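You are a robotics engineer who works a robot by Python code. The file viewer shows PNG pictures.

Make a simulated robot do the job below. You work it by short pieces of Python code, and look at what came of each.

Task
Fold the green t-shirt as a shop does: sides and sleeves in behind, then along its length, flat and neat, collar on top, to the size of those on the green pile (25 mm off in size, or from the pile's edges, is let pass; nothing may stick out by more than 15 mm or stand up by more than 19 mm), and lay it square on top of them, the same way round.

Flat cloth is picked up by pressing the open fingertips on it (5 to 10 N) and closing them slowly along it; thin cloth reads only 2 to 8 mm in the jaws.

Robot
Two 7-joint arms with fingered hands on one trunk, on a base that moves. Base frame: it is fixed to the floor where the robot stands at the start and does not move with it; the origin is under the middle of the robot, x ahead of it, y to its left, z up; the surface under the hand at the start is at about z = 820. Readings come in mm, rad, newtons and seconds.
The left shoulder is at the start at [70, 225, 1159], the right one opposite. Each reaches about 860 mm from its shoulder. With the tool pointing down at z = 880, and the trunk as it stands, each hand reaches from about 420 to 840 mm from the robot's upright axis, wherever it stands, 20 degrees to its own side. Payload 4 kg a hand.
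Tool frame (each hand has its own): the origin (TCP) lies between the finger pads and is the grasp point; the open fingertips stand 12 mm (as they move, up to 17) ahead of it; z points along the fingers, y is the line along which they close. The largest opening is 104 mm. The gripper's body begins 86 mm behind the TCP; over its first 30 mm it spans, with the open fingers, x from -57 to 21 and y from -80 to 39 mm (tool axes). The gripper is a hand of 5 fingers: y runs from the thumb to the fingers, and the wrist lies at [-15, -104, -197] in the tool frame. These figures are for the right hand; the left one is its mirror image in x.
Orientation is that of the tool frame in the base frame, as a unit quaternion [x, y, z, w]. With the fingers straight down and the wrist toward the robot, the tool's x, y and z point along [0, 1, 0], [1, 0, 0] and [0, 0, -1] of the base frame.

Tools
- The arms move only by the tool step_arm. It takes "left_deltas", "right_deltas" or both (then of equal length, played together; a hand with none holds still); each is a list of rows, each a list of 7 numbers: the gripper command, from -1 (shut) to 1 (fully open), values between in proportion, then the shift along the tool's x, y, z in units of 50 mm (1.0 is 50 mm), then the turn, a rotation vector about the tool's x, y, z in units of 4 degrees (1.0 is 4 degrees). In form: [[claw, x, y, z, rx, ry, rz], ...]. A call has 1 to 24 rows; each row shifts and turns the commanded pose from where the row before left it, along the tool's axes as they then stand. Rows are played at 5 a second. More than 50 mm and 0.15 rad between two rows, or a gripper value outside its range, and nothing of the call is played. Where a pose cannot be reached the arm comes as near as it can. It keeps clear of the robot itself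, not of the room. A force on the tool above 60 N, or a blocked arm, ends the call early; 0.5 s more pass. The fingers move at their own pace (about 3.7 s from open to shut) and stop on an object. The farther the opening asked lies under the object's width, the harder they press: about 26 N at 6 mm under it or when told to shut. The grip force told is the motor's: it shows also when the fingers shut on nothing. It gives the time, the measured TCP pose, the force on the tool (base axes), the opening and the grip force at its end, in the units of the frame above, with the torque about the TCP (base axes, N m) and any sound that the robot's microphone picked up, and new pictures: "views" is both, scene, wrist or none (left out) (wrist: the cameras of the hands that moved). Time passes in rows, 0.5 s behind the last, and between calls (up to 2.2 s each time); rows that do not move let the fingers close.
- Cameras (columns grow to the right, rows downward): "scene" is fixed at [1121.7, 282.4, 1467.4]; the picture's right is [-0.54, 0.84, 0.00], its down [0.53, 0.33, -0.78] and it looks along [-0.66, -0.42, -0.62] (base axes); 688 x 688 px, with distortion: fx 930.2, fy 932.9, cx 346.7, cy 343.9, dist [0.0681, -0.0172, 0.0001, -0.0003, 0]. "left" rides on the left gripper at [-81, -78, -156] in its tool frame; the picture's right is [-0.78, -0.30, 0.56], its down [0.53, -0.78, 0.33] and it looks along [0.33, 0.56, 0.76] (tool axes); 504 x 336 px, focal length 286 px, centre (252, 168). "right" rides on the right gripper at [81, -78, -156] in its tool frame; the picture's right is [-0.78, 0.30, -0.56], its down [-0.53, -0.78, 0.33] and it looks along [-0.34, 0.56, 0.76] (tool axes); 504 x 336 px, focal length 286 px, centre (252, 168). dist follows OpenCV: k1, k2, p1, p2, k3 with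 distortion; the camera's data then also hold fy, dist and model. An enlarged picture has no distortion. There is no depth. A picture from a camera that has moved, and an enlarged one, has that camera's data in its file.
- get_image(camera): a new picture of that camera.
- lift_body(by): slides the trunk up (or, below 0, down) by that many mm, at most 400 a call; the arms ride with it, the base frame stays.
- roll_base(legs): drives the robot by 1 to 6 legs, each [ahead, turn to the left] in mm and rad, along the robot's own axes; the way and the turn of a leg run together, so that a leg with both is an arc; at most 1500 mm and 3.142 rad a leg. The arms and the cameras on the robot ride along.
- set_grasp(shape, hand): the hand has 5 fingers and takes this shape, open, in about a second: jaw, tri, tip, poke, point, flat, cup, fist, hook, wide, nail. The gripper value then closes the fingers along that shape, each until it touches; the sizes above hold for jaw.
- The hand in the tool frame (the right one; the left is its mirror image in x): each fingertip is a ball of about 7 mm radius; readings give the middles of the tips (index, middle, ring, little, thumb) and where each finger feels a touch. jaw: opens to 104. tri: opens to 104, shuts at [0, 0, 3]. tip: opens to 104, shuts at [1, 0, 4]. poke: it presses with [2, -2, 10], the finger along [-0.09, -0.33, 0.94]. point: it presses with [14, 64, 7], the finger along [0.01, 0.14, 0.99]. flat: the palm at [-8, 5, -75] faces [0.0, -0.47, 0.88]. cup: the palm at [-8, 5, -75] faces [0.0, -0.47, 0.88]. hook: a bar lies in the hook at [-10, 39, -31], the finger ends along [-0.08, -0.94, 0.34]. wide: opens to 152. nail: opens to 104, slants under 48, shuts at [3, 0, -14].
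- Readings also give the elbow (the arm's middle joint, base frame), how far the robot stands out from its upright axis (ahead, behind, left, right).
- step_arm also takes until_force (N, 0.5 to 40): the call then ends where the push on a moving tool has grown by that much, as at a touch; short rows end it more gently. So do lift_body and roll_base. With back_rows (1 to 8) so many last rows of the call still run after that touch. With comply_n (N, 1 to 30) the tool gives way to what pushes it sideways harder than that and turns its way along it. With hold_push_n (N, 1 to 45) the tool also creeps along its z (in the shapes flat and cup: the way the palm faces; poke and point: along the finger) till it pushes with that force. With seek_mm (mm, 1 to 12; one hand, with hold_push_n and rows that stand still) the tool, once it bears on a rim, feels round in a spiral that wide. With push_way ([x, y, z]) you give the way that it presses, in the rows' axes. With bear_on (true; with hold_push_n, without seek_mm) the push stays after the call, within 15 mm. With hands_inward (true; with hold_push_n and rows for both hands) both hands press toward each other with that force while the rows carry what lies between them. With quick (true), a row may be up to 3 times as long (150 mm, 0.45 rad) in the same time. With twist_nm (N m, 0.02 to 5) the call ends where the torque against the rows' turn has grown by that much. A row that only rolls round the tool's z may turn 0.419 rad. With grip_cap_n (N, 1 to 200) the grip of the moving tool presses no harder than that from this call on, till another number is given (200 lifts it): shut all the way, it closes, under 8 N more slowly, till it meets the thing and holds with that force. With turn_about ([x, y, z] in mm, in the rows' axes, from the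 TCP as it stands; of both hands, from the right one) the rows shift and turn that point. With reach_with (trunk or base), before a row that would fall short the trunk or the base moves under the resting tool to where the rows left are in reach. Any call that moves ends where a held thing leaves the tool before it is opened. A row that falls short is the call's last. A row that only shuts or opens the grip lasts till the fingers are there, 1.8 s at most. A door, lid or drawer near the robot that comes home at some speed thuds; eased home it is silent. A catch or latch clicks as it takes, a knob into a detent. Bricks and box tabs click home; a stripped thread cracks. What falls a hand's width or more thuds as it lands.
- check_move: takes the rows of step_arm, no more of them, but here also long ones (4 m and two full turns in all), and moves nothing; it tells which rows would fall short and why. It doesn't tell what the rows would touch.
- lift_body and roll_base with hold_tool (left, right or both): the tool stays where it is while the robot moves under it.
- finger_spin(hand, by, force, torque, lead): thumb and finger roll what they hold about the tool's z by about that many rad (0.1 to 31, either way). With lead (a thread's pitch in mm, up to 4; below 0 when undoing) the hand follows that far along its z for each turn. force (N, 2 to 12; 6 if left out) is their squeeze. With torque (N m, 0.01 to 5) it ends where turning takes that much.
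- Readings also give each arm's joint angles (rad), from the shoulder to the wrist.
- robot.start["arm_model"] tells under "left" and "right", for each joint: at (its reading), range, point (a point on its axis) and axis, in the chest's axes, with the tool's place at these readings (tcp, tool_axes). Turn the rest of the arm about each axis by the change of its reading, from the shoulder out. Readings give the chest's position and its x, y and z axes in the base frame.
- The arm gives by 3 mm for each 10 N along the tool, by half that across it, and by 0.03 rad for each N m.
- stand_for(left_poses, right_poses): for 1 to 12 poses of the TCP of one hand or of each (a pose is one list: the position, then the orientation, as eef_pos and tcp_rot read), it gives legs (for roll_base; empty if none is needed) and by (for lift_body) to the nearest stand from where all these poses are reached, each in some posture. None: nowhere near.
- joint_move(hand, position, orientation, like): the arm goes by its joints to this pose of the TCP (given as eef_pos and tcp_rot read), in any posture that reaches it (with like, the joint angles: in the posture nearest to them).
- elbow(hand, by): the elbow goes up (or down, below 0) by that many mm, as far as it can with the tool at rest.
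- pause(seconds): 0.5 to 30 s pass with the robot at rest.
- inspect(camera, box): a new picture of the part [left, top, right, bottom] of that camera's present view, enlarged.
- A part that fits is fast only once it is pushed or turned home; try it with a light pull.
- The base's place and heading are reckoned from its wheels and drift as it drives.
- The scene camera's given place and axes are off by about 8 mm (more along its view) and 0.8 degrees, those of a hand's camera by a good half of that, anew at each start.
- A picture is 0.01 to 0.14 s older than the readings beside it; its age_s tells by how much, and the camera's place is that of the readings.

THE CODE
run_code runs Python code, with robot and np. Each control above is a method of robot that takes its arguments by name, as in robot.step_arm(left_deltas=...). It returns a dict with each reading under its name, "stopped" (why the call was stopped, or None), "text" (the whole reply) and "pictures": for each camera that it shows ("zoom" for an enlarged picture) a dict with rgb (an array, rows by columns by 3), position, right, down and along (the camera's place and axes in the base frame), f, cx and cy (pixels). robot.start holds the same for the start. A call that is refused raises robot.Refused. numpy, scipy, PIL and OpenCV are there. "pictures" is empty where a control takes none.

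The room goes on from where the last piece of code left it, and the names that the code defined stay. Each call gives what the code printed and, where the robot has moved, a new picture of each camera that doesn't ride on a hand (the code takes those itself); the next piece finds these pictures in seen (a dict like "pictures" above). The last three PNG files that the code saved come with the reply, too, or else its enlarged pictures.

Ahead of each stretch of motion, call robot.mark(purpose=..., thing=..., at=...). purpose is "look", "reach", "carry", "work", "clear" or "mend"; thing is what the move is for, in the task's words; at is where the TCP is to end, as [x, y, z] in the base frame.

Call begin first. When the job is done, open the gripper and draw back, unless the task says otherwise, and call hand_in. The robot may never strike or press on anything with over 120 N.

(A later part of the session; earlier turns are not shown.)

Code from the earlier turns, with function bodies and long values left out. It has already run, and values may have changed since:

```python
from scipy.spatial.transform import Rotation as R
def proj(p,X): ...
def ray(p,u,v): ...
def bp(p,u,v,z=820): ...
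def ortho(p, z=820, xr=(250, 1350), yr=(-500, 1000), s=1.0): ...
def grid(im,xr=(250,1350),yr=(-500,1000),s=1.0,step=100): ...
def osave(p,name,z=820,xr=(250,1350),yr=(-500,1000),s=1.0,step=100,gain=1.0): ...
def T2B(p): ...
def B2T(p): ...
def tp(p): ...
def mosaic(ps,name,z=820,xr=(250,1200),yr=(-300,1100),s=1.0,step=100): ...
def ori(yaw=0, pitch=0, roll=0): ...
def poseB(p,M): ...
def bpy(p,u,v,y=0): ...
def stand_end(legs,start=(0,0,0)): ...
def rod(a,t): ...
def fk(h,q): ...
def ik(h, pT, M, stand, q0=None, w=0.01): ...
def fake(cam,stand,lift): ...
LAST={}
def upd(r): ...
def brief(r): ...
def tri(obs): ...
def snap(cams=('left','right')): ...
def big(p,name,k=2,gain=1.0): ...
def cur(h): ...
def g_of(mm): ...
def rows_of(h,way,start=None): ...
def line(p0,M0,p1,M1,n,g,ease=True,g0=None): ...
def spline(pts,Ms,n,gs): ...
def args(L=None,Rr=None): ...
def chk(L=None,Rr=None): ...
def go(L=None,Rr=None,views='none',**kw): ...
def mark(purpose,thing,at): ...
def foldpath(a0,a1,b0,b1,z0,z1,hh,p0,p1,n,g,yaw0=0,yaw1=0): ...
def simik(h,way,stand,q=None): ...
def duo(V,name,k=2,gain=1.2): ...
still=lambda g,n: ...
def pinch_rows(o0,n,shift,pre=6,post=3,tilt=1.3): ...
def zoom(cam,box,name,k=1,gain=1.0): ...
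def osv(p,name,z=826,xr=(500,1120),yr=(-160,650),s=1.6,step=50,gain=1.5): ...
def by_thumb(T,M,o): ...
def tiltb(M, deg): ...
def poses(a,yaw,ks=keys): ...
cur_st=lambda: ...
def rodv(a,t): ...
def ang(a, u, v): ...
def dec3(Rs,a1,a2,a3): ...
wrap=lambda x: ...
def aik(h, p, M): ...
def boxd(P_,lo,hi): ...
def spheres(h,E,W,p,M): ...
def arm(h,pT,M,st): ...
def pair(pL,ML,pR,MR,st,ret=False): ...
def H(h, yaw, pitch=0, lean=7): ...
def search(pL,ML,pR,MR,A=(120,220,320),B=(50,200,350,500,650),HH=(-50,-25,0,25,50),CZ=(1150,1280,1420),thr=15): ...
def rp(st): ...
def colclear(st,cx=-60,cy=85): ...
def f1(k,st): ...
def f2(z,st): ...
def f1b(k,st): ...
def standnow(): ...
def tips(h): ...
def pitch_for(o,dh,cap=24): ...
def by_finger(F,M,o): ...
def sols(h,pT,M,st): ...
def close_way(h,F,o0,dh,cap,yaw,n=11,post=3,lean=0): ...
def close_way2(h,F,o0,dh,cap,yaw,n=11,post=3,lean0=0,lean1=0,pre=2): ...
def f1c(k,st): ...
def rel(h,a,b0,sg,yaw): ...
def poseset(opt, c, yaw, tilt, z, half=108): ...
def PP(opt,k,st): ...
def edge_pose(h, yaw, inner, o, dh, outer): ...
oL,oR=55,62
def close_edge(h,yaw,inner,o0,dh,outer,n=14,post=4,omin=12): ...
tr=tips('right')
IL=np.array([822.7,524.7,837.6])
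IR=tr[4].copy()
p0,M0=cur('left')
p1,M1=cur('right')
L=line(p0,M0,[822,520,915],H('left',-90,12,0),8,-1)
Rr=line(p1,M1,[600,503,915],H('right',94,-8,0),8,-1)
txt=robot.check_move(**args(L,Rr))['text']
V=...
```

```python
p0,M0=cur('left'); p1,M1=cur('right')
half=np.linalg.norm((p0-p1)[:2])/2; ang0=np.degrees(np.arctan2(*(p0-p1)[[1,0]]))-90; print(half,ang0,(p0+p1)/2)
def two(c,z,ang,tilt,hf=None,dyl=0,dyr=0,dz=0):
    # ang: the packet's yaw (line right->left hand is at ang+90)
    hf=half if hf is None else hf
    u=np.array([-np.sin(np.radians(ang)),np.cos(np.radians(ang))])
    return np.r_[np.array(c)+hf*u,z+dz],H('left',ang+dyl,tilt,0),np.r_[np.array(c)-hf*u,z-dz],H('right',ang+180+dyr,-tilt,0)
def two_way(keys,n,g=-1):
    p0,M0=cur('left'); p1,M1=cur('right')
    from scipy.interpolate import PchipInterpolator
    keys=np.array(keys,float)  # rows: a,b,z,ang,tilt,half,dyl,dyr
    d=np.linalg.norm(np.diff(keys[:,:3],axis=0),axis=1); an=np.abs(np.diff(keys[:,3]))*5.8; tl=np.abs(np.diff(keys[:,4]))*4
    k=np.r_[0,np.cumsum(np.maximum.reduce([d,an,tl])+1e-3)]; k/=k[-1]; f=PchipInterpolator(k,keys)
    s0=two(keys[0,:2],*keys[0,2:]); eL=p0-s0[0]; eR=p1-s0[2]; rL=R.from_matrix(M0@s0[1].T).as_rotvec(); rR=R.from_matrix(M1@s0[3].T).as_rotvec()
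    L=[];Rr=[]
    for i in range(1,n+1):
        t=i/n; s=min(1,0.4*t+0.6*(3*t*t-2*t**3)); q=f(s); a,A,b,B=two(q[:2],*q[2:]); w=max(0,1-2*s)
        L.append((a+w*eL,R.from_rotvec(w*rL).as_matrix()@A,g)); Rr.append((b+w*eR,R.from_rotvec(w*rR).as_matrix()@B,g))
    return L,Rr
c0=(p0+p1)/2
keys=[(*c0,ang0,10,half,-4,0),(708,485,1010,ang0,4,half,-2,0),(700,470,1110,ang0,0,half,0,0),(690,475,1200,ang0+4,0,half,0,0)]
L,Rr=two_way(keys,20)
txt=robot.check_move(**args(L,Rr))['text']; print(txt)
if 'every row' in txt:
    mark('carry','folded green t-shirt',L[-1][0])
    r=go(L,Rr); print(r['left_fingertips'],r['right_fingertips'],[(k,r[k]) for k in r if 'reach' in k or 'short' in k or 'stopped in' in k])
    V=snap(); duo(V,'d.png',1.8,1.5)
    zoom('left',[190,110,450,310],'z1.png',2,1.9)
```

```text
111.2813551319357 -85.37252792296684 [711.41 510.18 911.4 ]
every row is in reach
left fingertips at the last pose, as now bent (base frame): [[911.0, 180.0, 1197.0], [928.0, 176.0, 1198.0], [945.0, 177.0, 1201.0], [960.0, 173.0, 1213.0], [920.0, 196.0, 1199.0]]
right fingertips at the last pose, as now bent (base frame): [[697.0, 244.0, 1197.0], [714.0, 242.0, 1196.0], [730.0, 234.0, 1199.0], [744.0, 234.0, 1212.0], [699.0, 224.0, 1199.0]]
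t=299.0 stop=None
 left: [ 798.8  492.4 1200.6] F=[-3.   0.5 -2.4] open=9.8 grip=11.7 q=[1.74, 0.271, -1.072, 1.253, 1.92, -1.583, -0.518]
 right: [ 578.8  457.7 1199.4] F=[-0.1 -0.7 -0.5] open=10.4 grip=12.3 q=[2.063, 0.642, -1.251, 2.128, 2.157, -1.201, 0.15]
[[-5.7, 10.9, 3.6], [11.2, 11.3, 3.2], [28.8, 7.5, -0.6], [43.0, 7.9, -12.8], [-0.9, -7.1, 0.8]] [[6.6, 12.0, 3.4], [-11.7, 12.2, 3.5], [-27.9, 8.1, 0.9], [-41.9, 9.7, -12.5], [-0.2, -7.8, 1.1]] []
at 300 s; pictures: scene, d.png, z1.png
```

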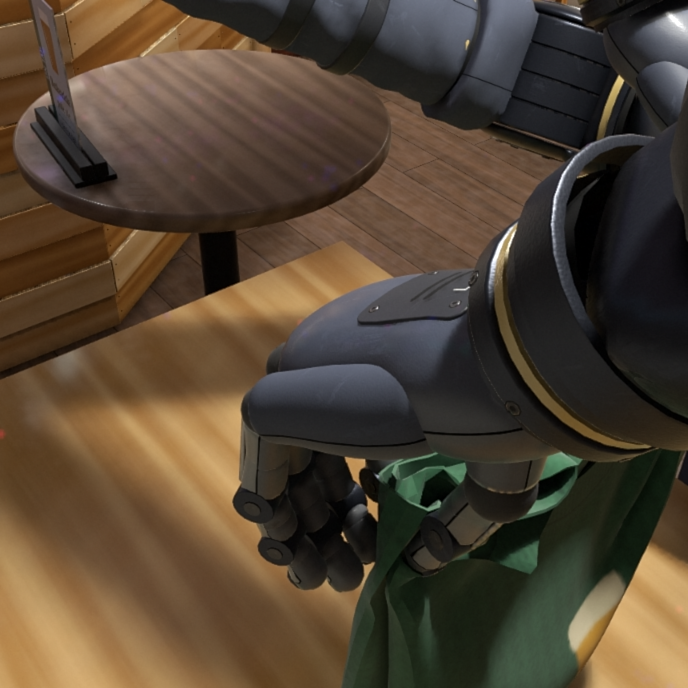

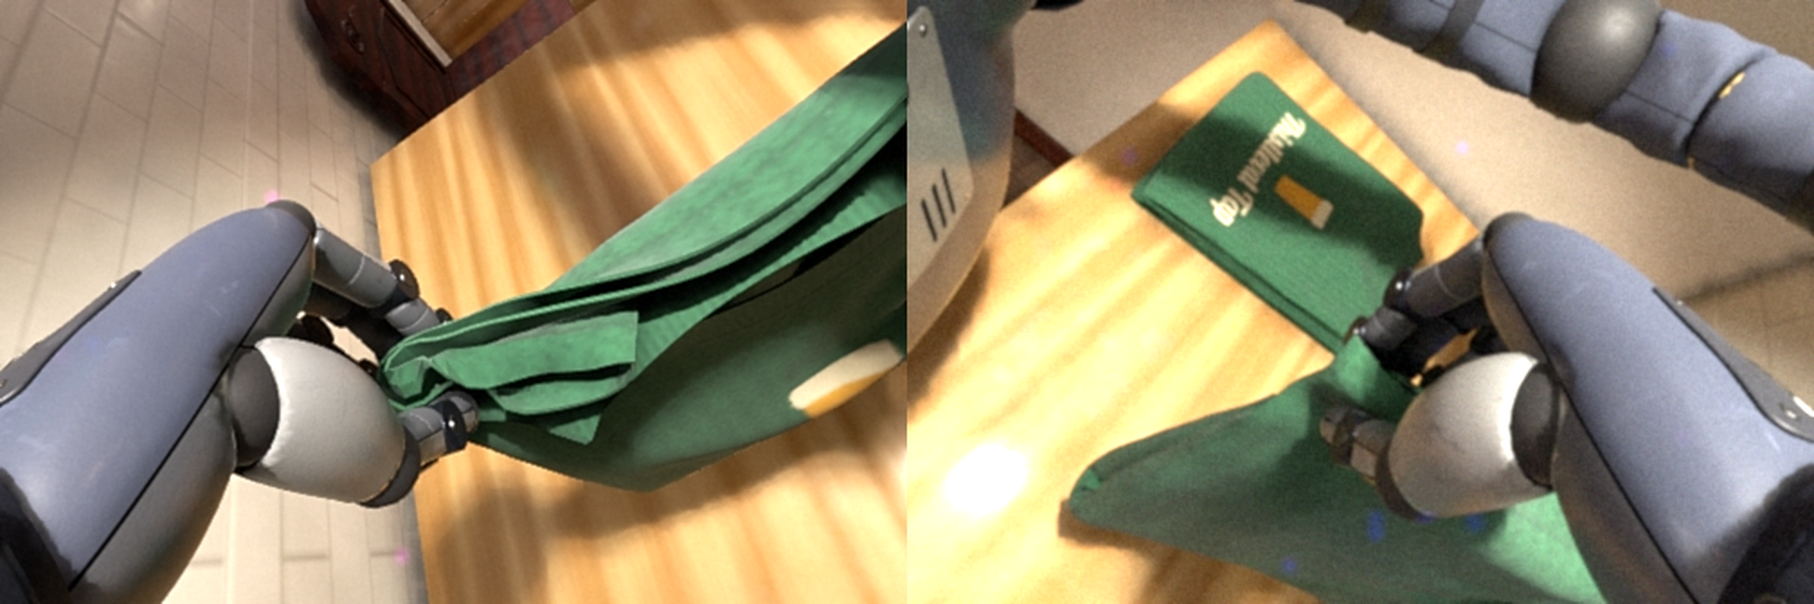

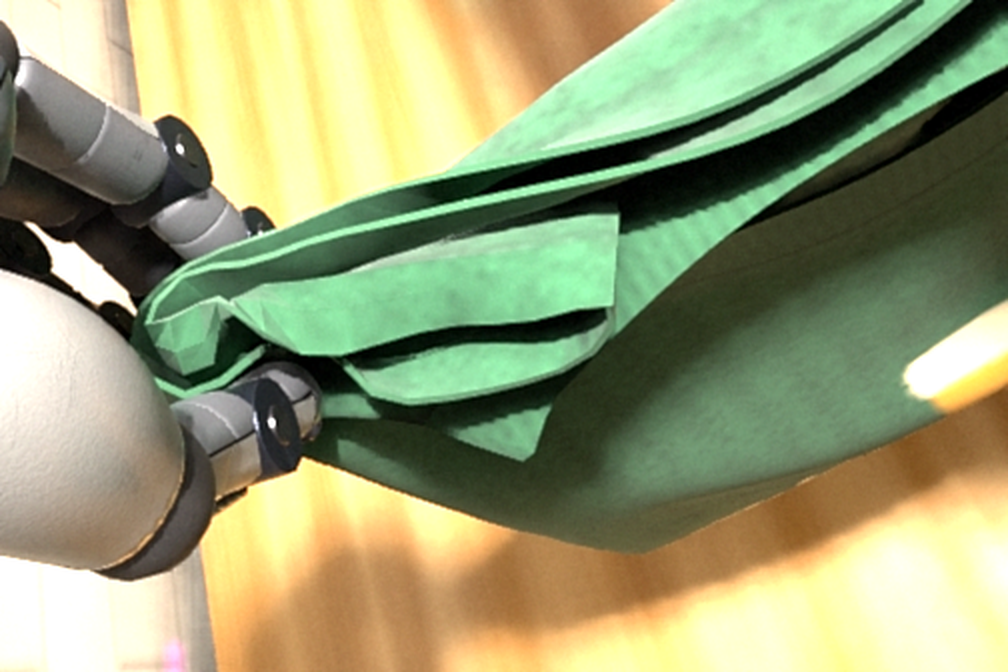

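```python
VI=V
p0,M0=cur('left'); p1,M1=cur('right'); c=(p0+p1)/2; u=(p0-p1); u[2]=0; u/=np.linalg.norm(u); n=np.array([-u[1],u[0],0])
for zz in (840,860,880,900,920,960,1000):
    a=B2T(bp(V['right'],1069/1.8-504,503/1.8,zz))-c; b=B2T(bp(V['left'],650/1.8,491/1.8,zz))-c
    print(zz,'right-cam corner along/normal',round(a@u),round(a@n),'| left-cam corner',round(b@u),round(b@n))
zr=zoom('right',[100,20,320,230],'z2.png',2,1.2)
osv(zr,'o1.png',853,(330,790),(640,1060),2.2,20,1.2)
osv(V['right'],'o2.png',821,(450,850),(330,650),2.4,20,1.2)
```

```text
840 right-cam corner along/normal -147 -41 | left-cam corner 143 2
860 right-cam corner along/normal -149 -43 | left-cam corner 139 5
880 right-cam corner along/normal -150 -44 | left-cam corner 135 8
900 right-cam corner along/normal -152 -45 | left-cam corner 130 11
920 right-cam corner along/normal -154 -47 | left-cam corner 126 14
960 right-cam corner along/normal -158 -49 | left-cam corner 117 20
1000 right-cam corner along/normal -161 -52 | left-cam corner 108 26
at 300 s; pictures: z2.png, o1.png, o2.png
```

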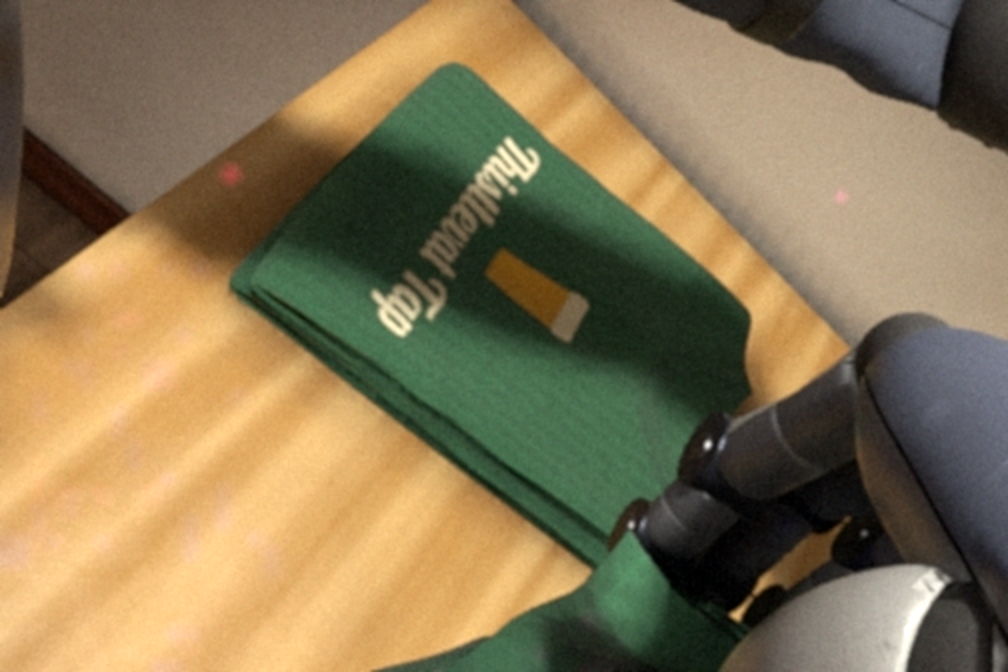

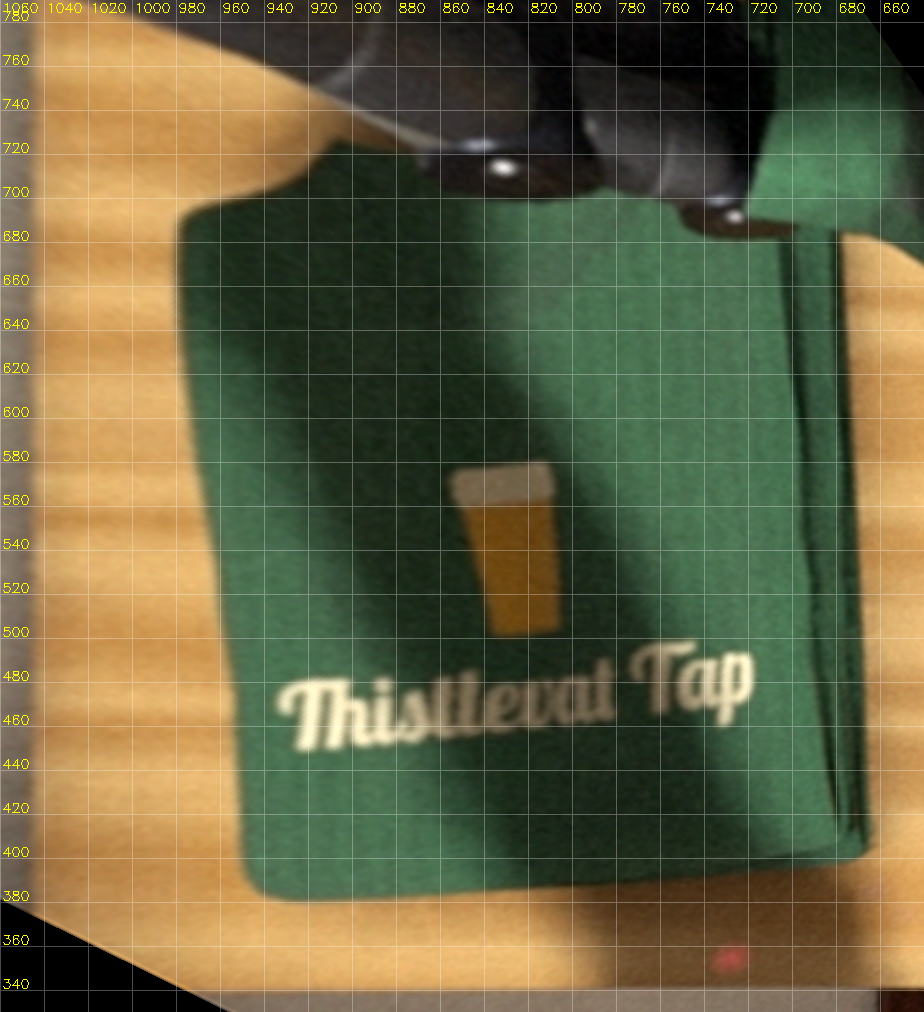

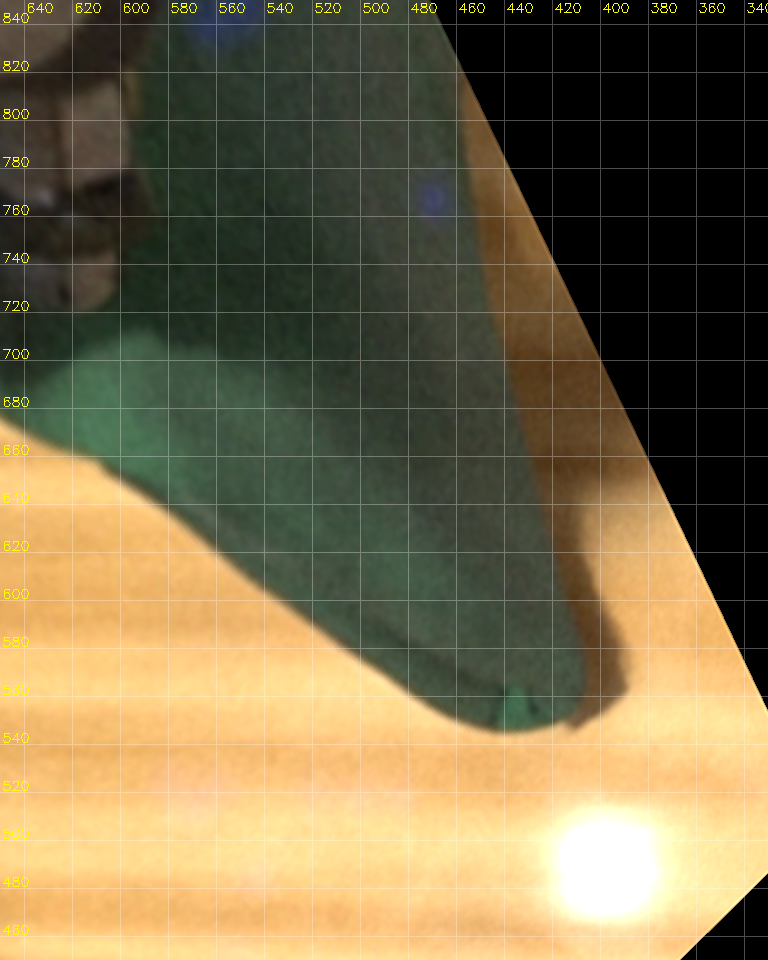

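```python
st=standnow(); print(st)
def toR(p,st):
    h=np.radians(st[2]); d=np.array(p[:2])-np.array(st[:2]); return np.array([d[0]*np.cos(h)+d[1]*np.sin(h),-d[0]*np.sin(h)+d[1]*np.cos(h)])
def fromR(q,st):
    h=np.radians(st[2]); return np.array(st[:2])+np.array([q[0]*np.cos(h)-q[1]*np.sin(h),q[0]*np.sin(h)+q[1]*np.cos(h)])
x,y,h=LAST['robot x, y, heading']
for legs in ([[-95,0],[0,0.62],[140,0]],[[-110,0],[25,0.60],[130,0]],[[-105,-0.1],[20,0.70],[125,0]]):
    e=stand_end(legs,(x,y,h)); print(legs,e)
S2=(283,487,47,st[3])
for k in ('left_elbow','right_elbow','left_eef_pos','right_eef_pos'):
    p=B2T(LAST[k]); print(k,np.round(p),np.round(toR(p,st)),np.round(fromR(toR(p,st),S2)))
print(LAST['stands out'])
for cz in (1167,1220):
  for k in [((576,782),-46,0,1200),((480,800),-20,0,1200),((375,812),5.5,0,1195),((400,815),5.5,0,1165),((500,824),5.5,-10,1085),((610,834),5.5,-18,985),((690,842),5.5,-25,890),((690,842),5.5,-33,885),((740,847),5.5,-10,890)]:
    o=pair(*poseset('B',*k,half=111),(*S2[:3],cz),True); print(cz,k,o if np.isscalar(o) else (int(o[0]),np.round(o[3]),np.round(o[4]),round(o[1][3],2),round(o[2][3],2),round(o[2][5],2)))
```

```text
(284.4, 400.2, 12.4, 1167.6)
[[-95, 0], [0, 0.62], [140, 0]] (285, 484, np.float64(47.9))
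[[-110, 0], [25, 0.6], [130, 0]] (287, 483, np.float64(46.8))
[[-105, -0.1], [20, 0.7], [125, 0]] (284, 483, np.float64(46.8))
left_elbow [ 602.  773. 1231.] [390. 296.] [332. 974.]
right_elbow [ 678.   69. 1304.] [ 314. -408.] [795. 438.]
left_eef_pos [ 799.  492. 1201.] [522. -20.] [654. 855.]
right_eef_pos [ 579.  458. 1199.] [300.  -7.] [493. 701.]
[590.0, 270.0, 380.0, 480.0]
1167 ((576, 782), -46, 0, 1200) (89, array([ 303.,  966., 1292.]), array([ 749.,  381., 1378.]), np.float64(1.22), np.float64(2.1), np.float64(-0.95))
1167 ((480, 800), -20, 0, 1200) (86, array([ 115.,  937., 1382.]), array([ 776.,  484., 1311.]), np.float64(1.78), np.float64(2.03), np.float64(1.2))
1167 ((375, 812), 5.5, 0, 1195) (77, array([  -8.,  963., 1238.]), array([ 735.,  550., 1323.]), np.float64(2.15), np.float64(1.88), np.float64(1.25))
1167 ((400, 815), 5.5, 0, 1165) (95, array([   0.,  819., 1423.]), array([ 754.,  545., 1295.]), np.float64(2.19), np.float64(1.93), np.float64(1.26))
1167 ((500, 824), 5.5, -10, 1085) (95, array([ 117.,  949., 1369.]), array([ 809.,  488., 1185.]), np.float64(2.0), np.float64(1.93), np.float64(1.36))
1167 ((610, 834), 5.5, -18, 985) (95, array([ 278.,  953., 1336.]), array([ 810.,  449., 1090.]), np.float64(1.6), np.float64(1.64), np.float64(1.62))
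1167 ((690, 842), 5.5, -25, 890) (92, array([ 360.,  941., 1070.]), array([ 785.,  467., 1030.]), np.float64(1.05), np.float64(1.17), np.float64(1.88))
1167 ((690, 842), 5.5, -33, 885) (90, array([ 390.,  925., 1100.]), array([ 791.,  532., 1172.]), np.float64(0.82), np.float64(1.03), np.float64(1.69))
1167 ((740, 847), 5.5, -10, 890) (89, array([ 351.,  950., 1075.]), array([ 794.,  468., 1053.]), np.float64(1.09), np.float64(1.18), np.float64(1.87))
1220 ((576, 782), -46, 0, 1200) (83, array([ 286.,  963., 1366.]), array([ 749.,  382., 1431.]), np.float64(1.33), np.float64(2.22), np.float64(-0.78))
1220 ((480, 800), -20, 0, 1200) (81, array([ 117.,  937., 1436.]), array([ 788.,  492., 1330.]), np.float64(1.88), np.float64(2.14), np.float64(1.13))
1220 ((375, 812), 5.5, 0, 1195) (77, array([ -31.,  950., 1282.]), array([ 747.,  562., 1342.]), np.float64(2.27), np.float64(1.99), np.float64(1.18))
1220 ((400, 815), 5.5, 0, 1165) (95, array([ -27.,  924., 1355.]), array([ 764.,  554., 1312.]), np.float64(2.29), np.float64(2.02), np.float64(1.2))
1220 ((500, 824), 5.5, -10, 1085) (95, array([ 135.,  952., 1422.]), array([ 810.,  484., 1202.]), np.float64(2.06), np.float64(1.96), np.float64(1.33))
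1220 ((610, 834), 5.5, -18, 985) (95, array([ 298.,  934., 1038.]), array([ 801.,  445., 1111.]), np.float64(1.6), np.float64(1.61), np.float64(1.61))
1220 ((690, 842), 5.5, -25, 890) (92, array([ 359.,  929., 1094.]), array([ 769.,  474., 1058.]), np.float64(1.0), np.float64(1.06), np.float64(1.88))
1220 ((690, 842), 5.5, -33, 885) (90, array([ 394.,  921., 1154.]), array([ 780.,  548., 1185.]), np.float64(0.75), np.float64(0.89), np.float64(1.7))
1220 ((740, 847), 5.5, -10, 890) (89, array([ 350.,  938., 1099.]), array([ 781.,  472., 1079.]), np.float64(1.03), np.float64(1.1), np.float64(1.84))
at 300 s; pictures: none, as the robot has not moved
```

```python
mark('carry','folded green t-shirt',(654,855,1200))
r=upd(robot.roll_base(legs=[[-110,0],[25,0.595],[132,0]])); brief(r); print(standnow(),[(k,r[k]) for k in r if 'reach' in k or 'short' in k or 'stopped in' in k])
print(r['left_fingertips'],r['right_fingertips'])
V=snap(); duo(V,'d.png',1.8,1.3)
osv(V['right'],'o1.png',853,(330,790),(640,1060),2.2,20,1.2)
osv(V['left'],'o2.png',853,(330,790),(640,1060),2.2,20,1.2)
```

```text
t=304.7 stop=None
 left: [ 665.4  844.5 1200.5] F=[-1.5  0.1 -0.2] open=9.8 grip=12.3 q=[1.74, 0.271, -1.073, 1.251, 1.918, -1.583, -0.51]
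 right: [ 501.6  693.4 1199.6] F=[1.5 1.3 0.1] open=10.4 grip=12.3 q=[2.058, 0.641, -1.25, 2.126, 2.159, -1.201, 0.141]
(291.6, 478.2, 46.2, 1167.6) []
[[-5.7, 10.9, 3.6], [11.2, 11.3, 3.2], [28.8, 7.5, -0.6], [43.0, 7.9, -12.8], [0.1, -7.2, 1.1]] [[6.9, 10.6, 4.5], [-11.7, 12.2, 3.5], [-27.9, 8.1, 0.9], [-42.4, 8.6, -12.5], [1.9, -8.5, 0.5]]
at 306 s; pictures: scene, d.png, o1.png, o2.png
```

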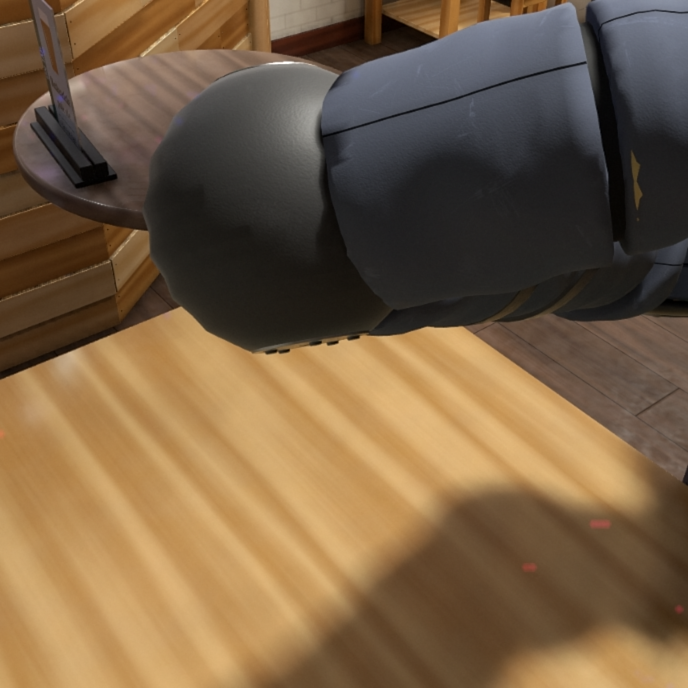

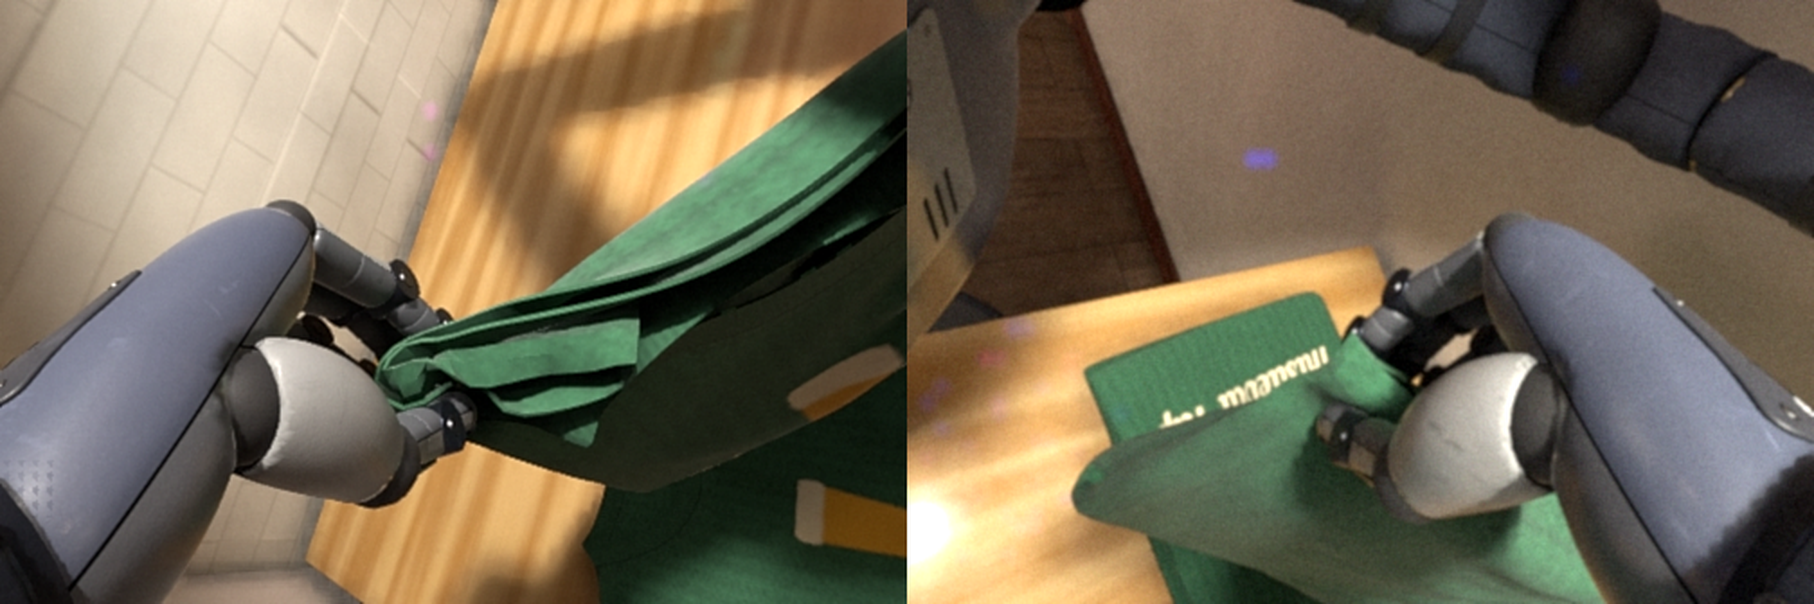

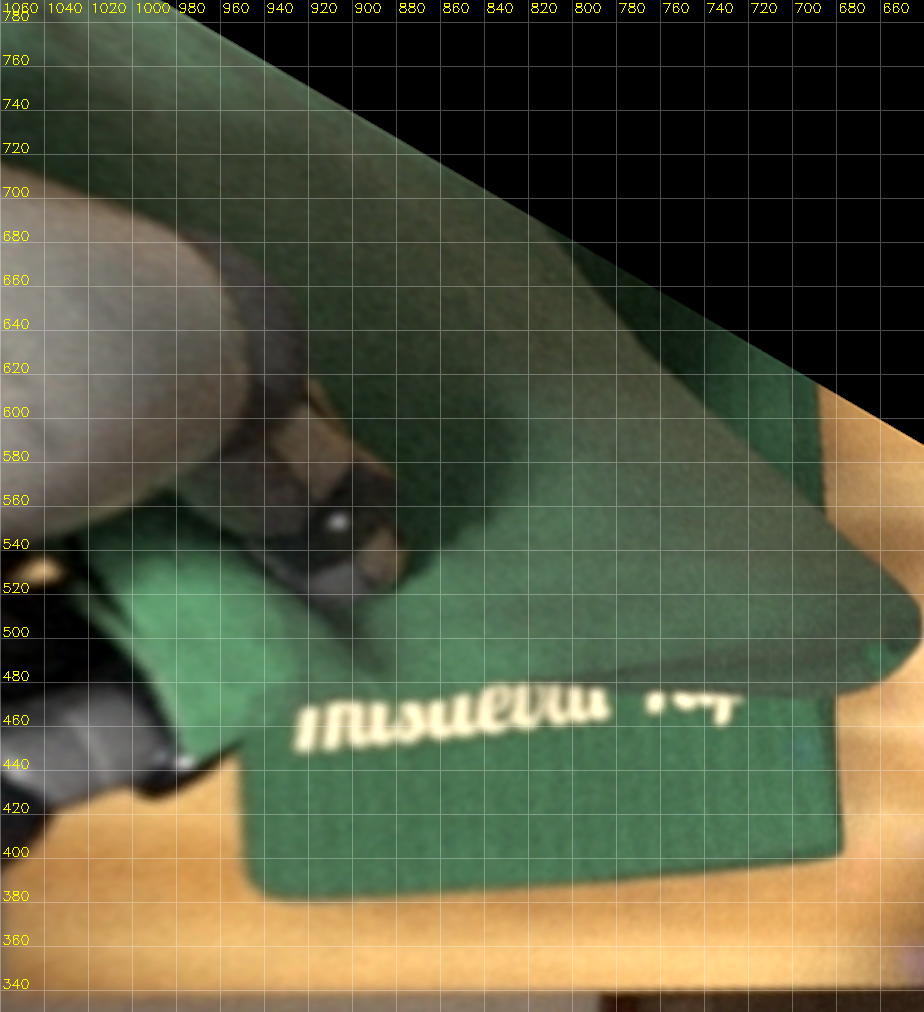

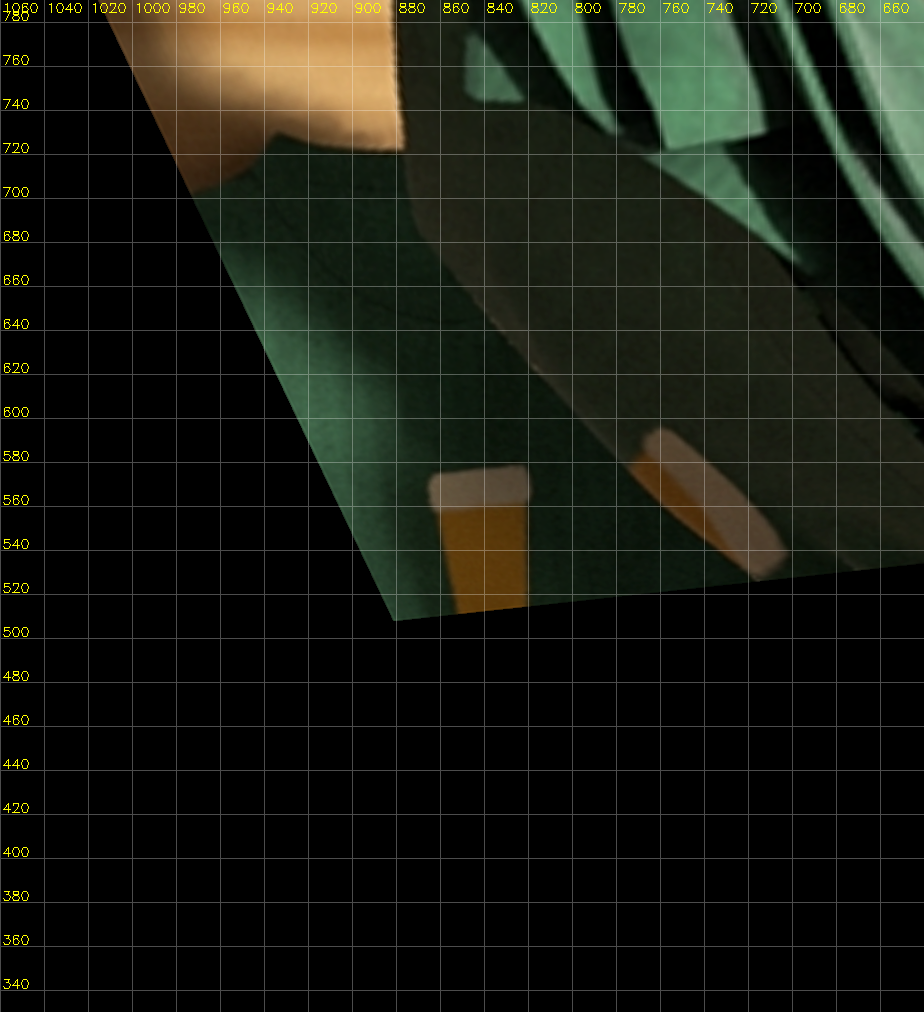

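```python
p0,M0=cur('left'); p1,M1=cur('right')
c0=(p0+p1)/2; ang0=np.degrees(np.arctan2(*(p0-p1)[[1,0]]))-90; print(c0,ang0)
def two_way(keys,n,g=-1,ease=0.6):
    # key rows: a,b,z,ang,tilt,half,dyl,dyr,dz(left higher),da(left further along)
    p0,M0=cur('left'); p1,M1=cur('right')
    from scipy.interpolate import PchipInterpolator
    keys=np.array(keys,float)
    def pose(q):
        a,A,b,B=two(q[:2],*q[2:9]); ax=np.array([np.cos(np.radians(q[3])),np.sin(np.radians(q[3])),0])
        return a+q[9]*ax,A,b-q[9]*ax,B
    d=np.linalg.norm(np.diff(keys[:,:3],axis=0),axis=1); an=np.abs(np.diff(keys[:,3]))*4; tl=np.abs(np.diff(keys[:,4]))*3
    k=np.r_[0,np.cumsum(np.maximum.reduce([d,an,tl])+1e-3)]; k/=k[-1]; f=PchipInterpolator(k,keys)
    s0=pose(keys[0]); eL=p0-s0[0]; eR=p1-s0[2]; rL=R.from_matrix(M0@s0[1].T).as_rotvec(); rR=R.from_matrix(M1@s0[3].T).as_rotvec()
    L=[];Rr=[]
    for i in range(1,n+1):
        t=i/n; s=min(1,(1-ease)*t+ease*(3*t*t-2*t**3)); a,A,b,B=pose(f(s)); w=max(0,1-2*s)
        L.append((a+w*eL,R.from_rotvec(w*rL).as_matrix()@A,g)); Rr.append((b+w*eR,R.from_rotvec(w*rR).as_matrix()@B,g))
    return L,Rr
keys=[(*c0,ang0,0,half,0,0,0,0),(470,797,1198,-18,0,half,0,0,3,0),(380,814,1180,6,0,half,0,0,6,0)]
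L,Rr=two_way(keys,22,ease=0.85)
txt=robot.check_move(**args(L,Rr))['text']; print(txt)
if 'every row' in txt:
    mark('carry','folded green t-shirt',L[-1][0])
    r=go(L,Rr); print(r['left_fingertips'],r['right_fingertips'],[(k,r[k]) for k in r if 'reach' in k or 'short' in k or 'stopped in' in k])
    print(B2T(r['left_elbow']),B2T(r['right_elbow']))
    V=snap(); duo(V,'d.png',1.8,1.5)
    osv(V['right'],'o1.png',860,(280,600),(620,1000),2.6,20,1.5)
    osv(V['left'],'o2.png',860,(280,780),(620,1060),2.0,20,1.5)
```

```text
[ 583.5   768.94 1200.05] -47.30103006354614
every row is in reach
left fingertips at the last pose, as now bent (base frame): [[672.0, 734.0, 1183.0], [676.0, 751.0, 1183.0], [676.0, 768.0, 1186.0], [681.0, 783.0, 1198.0], [656.0, 744.0, 1185.0]]
right fingertips at the last pose, as now bent (base frame): [[596.0, 523.0, 1170.0], [600.0, 541.0, 1170.0], [608.0, 556.0, 1173.0], [611.0, 571.0, 1186.0], [616.0, 523.0, 1173.0]]
t=310.6 stop=None
 left: [ 368.2  925.1 1186. ] F=[-0.2 -0.3 -0.9] open=7.0 grip=12.0 q=[1.726, 1.306, -0.908, 2.176, 1.934, -1.567, 0.298]
 right: [ 391.6  703.8 1173.2] F=[2.4 0.5 1.1] open=9.7 grip=12.2 q=[1.829, 0.157, -1.145, 1.904, 2.321, -1.349, -0.543]
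[[-4.9, 10.5, 4.1], [11.8, 9.4, 4.2], [28.3, 5.3, 0.8], [42.5, 6.6, -12.0], [0.9, -6.3, 1.3]] [[6.9, 12.4, 3.0], [-12.6, 12.5, 3.2], [-28.5, 6.5, 0.1], [-42.4, 8.6, -12.5], [1.2, -7.8, 2.0]] []
[  19.79  977.73 1196.  ] [ 746.45  583.49 1261.  ]
at 312 s; pictures: scene, d.png, o1.png, o2.png
```

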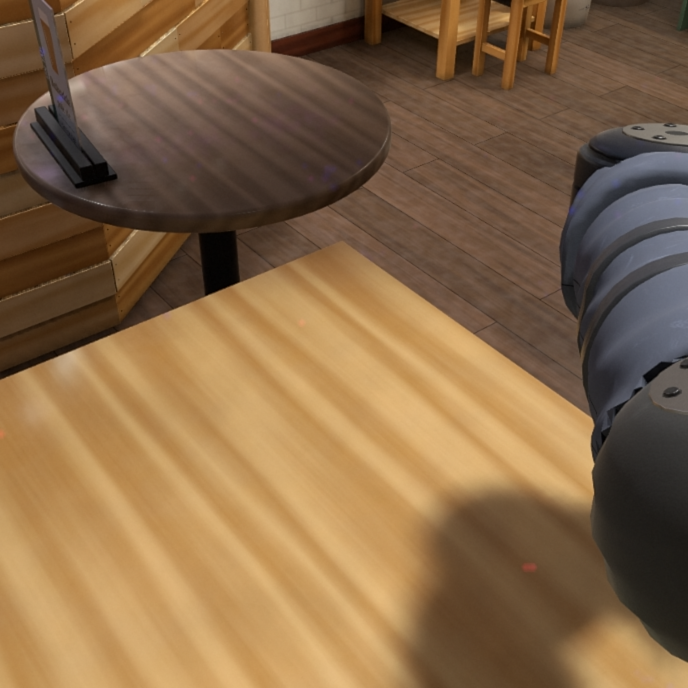

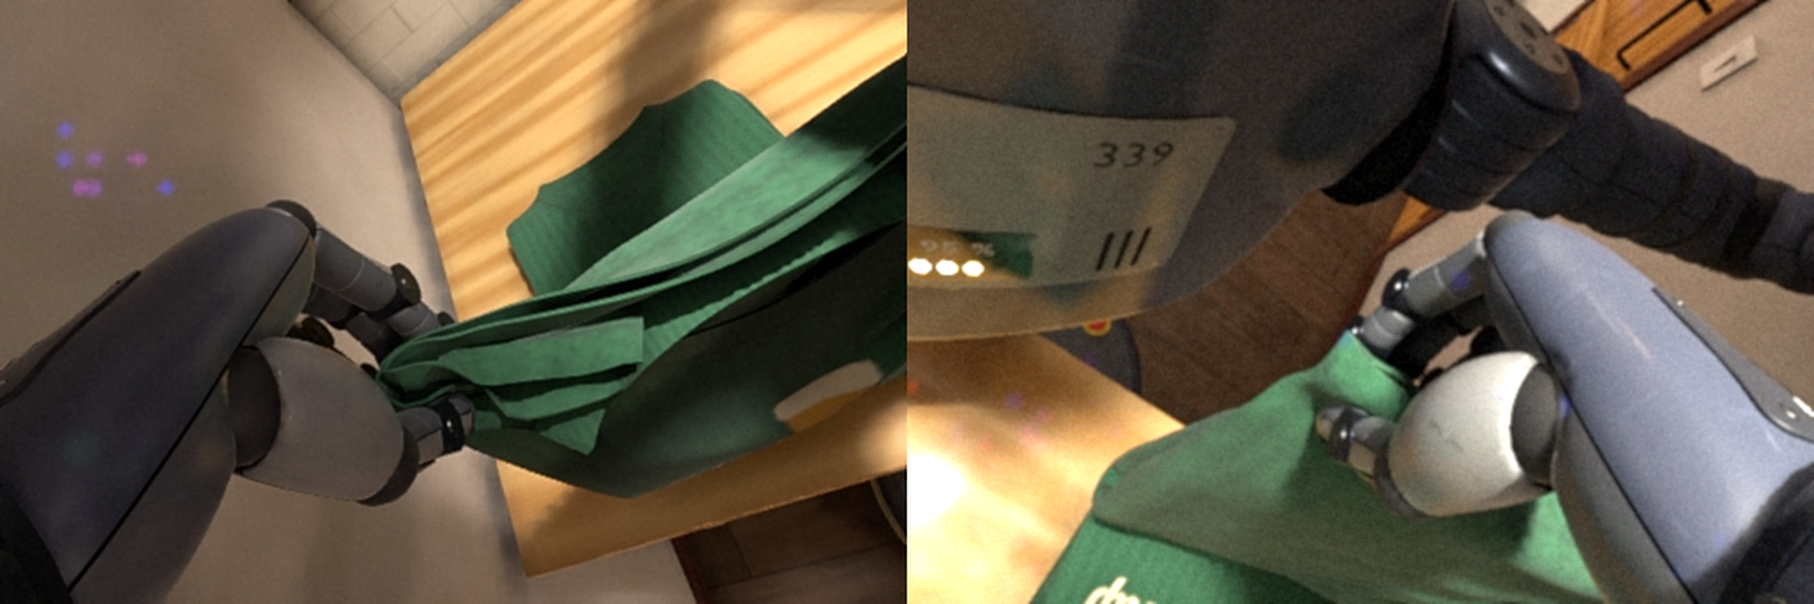

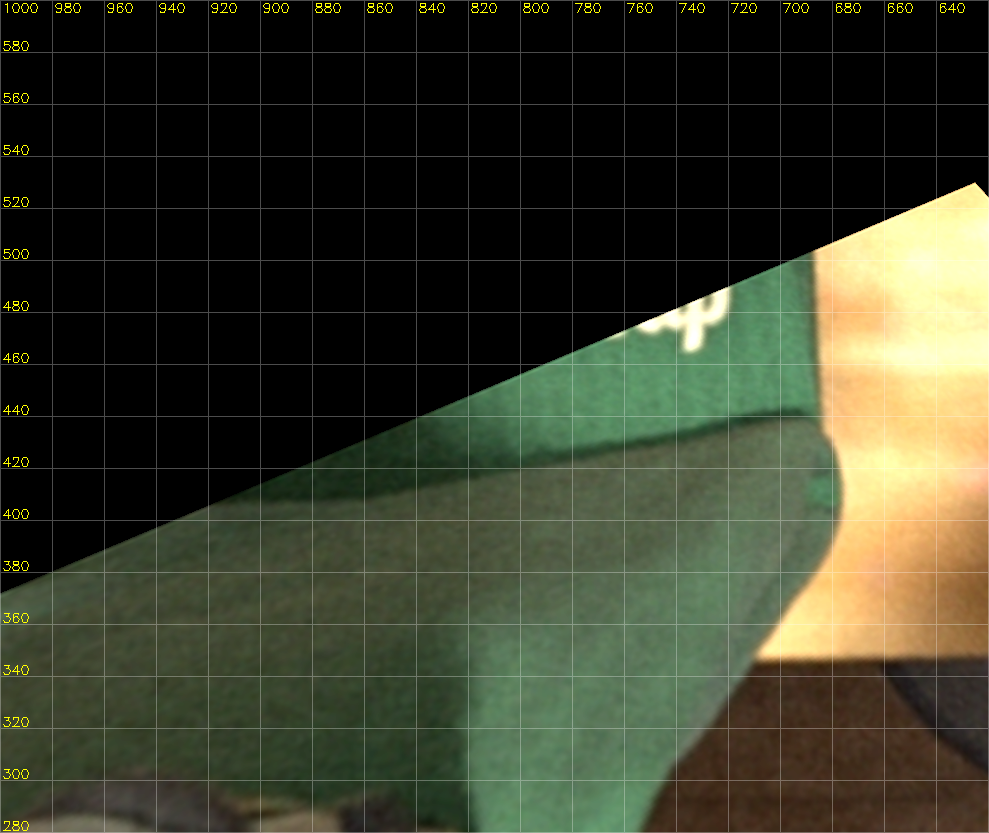

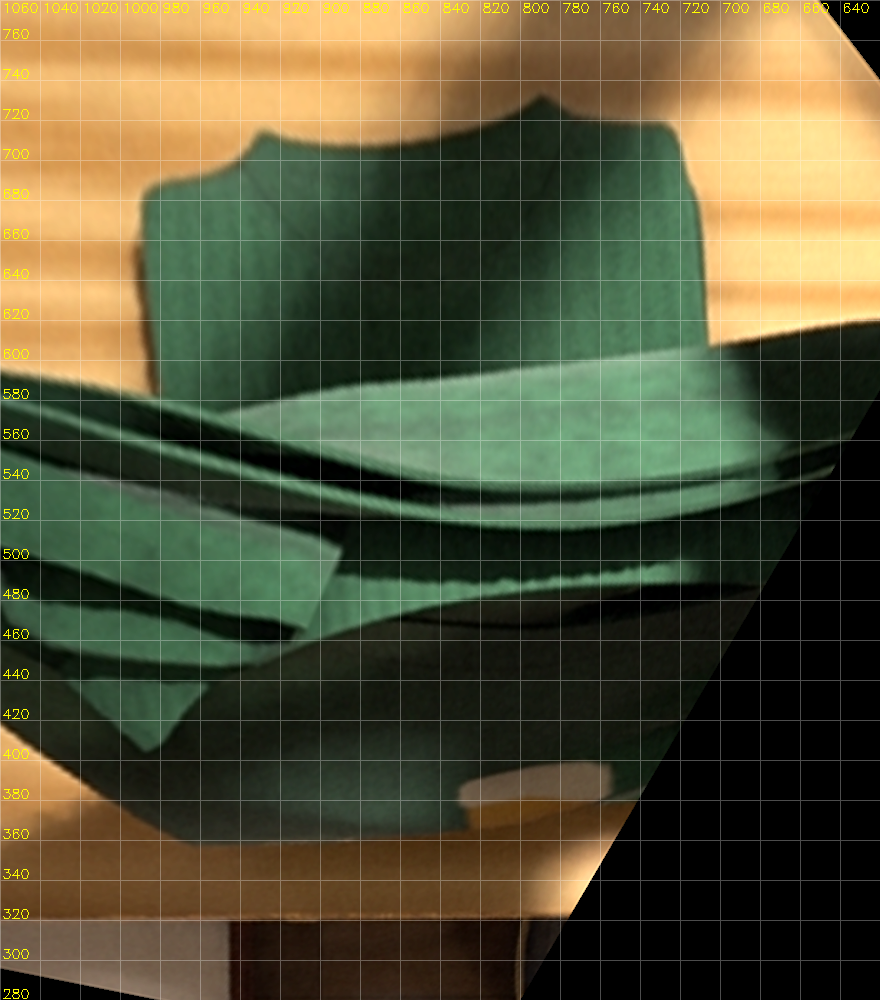

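```python
bl=lambda a: 816+(a-391)*np.tan(np.radians(6))
keys=[(380,814,1180,6,0,half,0,0,6,0),(368,814,1168,2.5,0,half,0,0,6,0),(382,bl(382),1150,2.5,-1,half,0,0,6,0),(438,bl(438),1121,4,-3,half,0,0,6,1),(528,bl(528),1062,5.5,-7,half,0,0,5,2),(588,bl(588),1012,6,-12,half,0,0,4,4)]
L,Rr=two_way(keys,20,ease=0.6)
txt=robot.check_move(**args(L,Rr))['text']; print(txt)
if 'every row' in txt:
    mark('carry','folded green t-shirt, onto the green pile',(680,956,882))
    r=go(L,Rr); print(r['left_fingertips'],r['right_fingertips'],[(k,r[k]) for k in r if 'reach' in k or 'short' in k or 'stopped in' in k])
    print(B2T(r['left_elbow']),B2T(r['right_elbow']))
    V=snap(); duo(V,'d.png',1.8,1.5)
    zr=zoom('right',[60,130,300,336],'z2.png',2,1.5)
    osv(V['right'],'o1.png',858,(340,680),(620,900),3,20,1.5)
```

```text
every row is in reach
left fingertips at the last pose, as now bent (base frame): [[876.0, 684.0, 1010.0], [881.0, 702.0, 1010.0], [881.0, 718.0, 1015.0], [889.0, 733.0, 1026.0], [863.0, 696.0, 1016.0]]
right fingertips at the last pose, as now bent (base frame): [[794.0, 474.0, 1007.0], [799.0, 492.0, 1008.0], [808.0, 507.0, 1010.0], [813.0, 521.0, 1022.0], [815.0, 474.0, 1005.0]]
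t=318.5 stop=None
 left: [ 579.7  948.5 1015.5] F=[-2.1 -0.7  0. ] open=6.5 grip=12.4 q=[1.496, 0.688, -1.279, 1.778, 1.398, -1.414, 0.375]
 right: [ 596.3  725.4 1008.5] F=[ 0.5  0.4 -0.1] open=9.7 grip=11.6 q=[1.36, 0.595, -1.251, 1.744, 2.248, -1.548, -1.246]
[[-6.9, 10.3, 4.3], [11.8, 9.4, 4.2], [27.6, 4.6, 0.5], [43.1, 6.0, -12.2], [0.9, -6.3, 1.3]] [[6.9, 12.4, 3.0], [-12.6, 12.5, 3.2], [-28.5, 6.5, 0.1], [-42.4, 8.6, -12.5], [1.2, -7.8, 2.0]] []
[ 221.49 1017.09 1154.  ] [ 818.68  463.99 1115.  ]
at 319 s; pictures: scene, d.png, z2.png, o1.png
```

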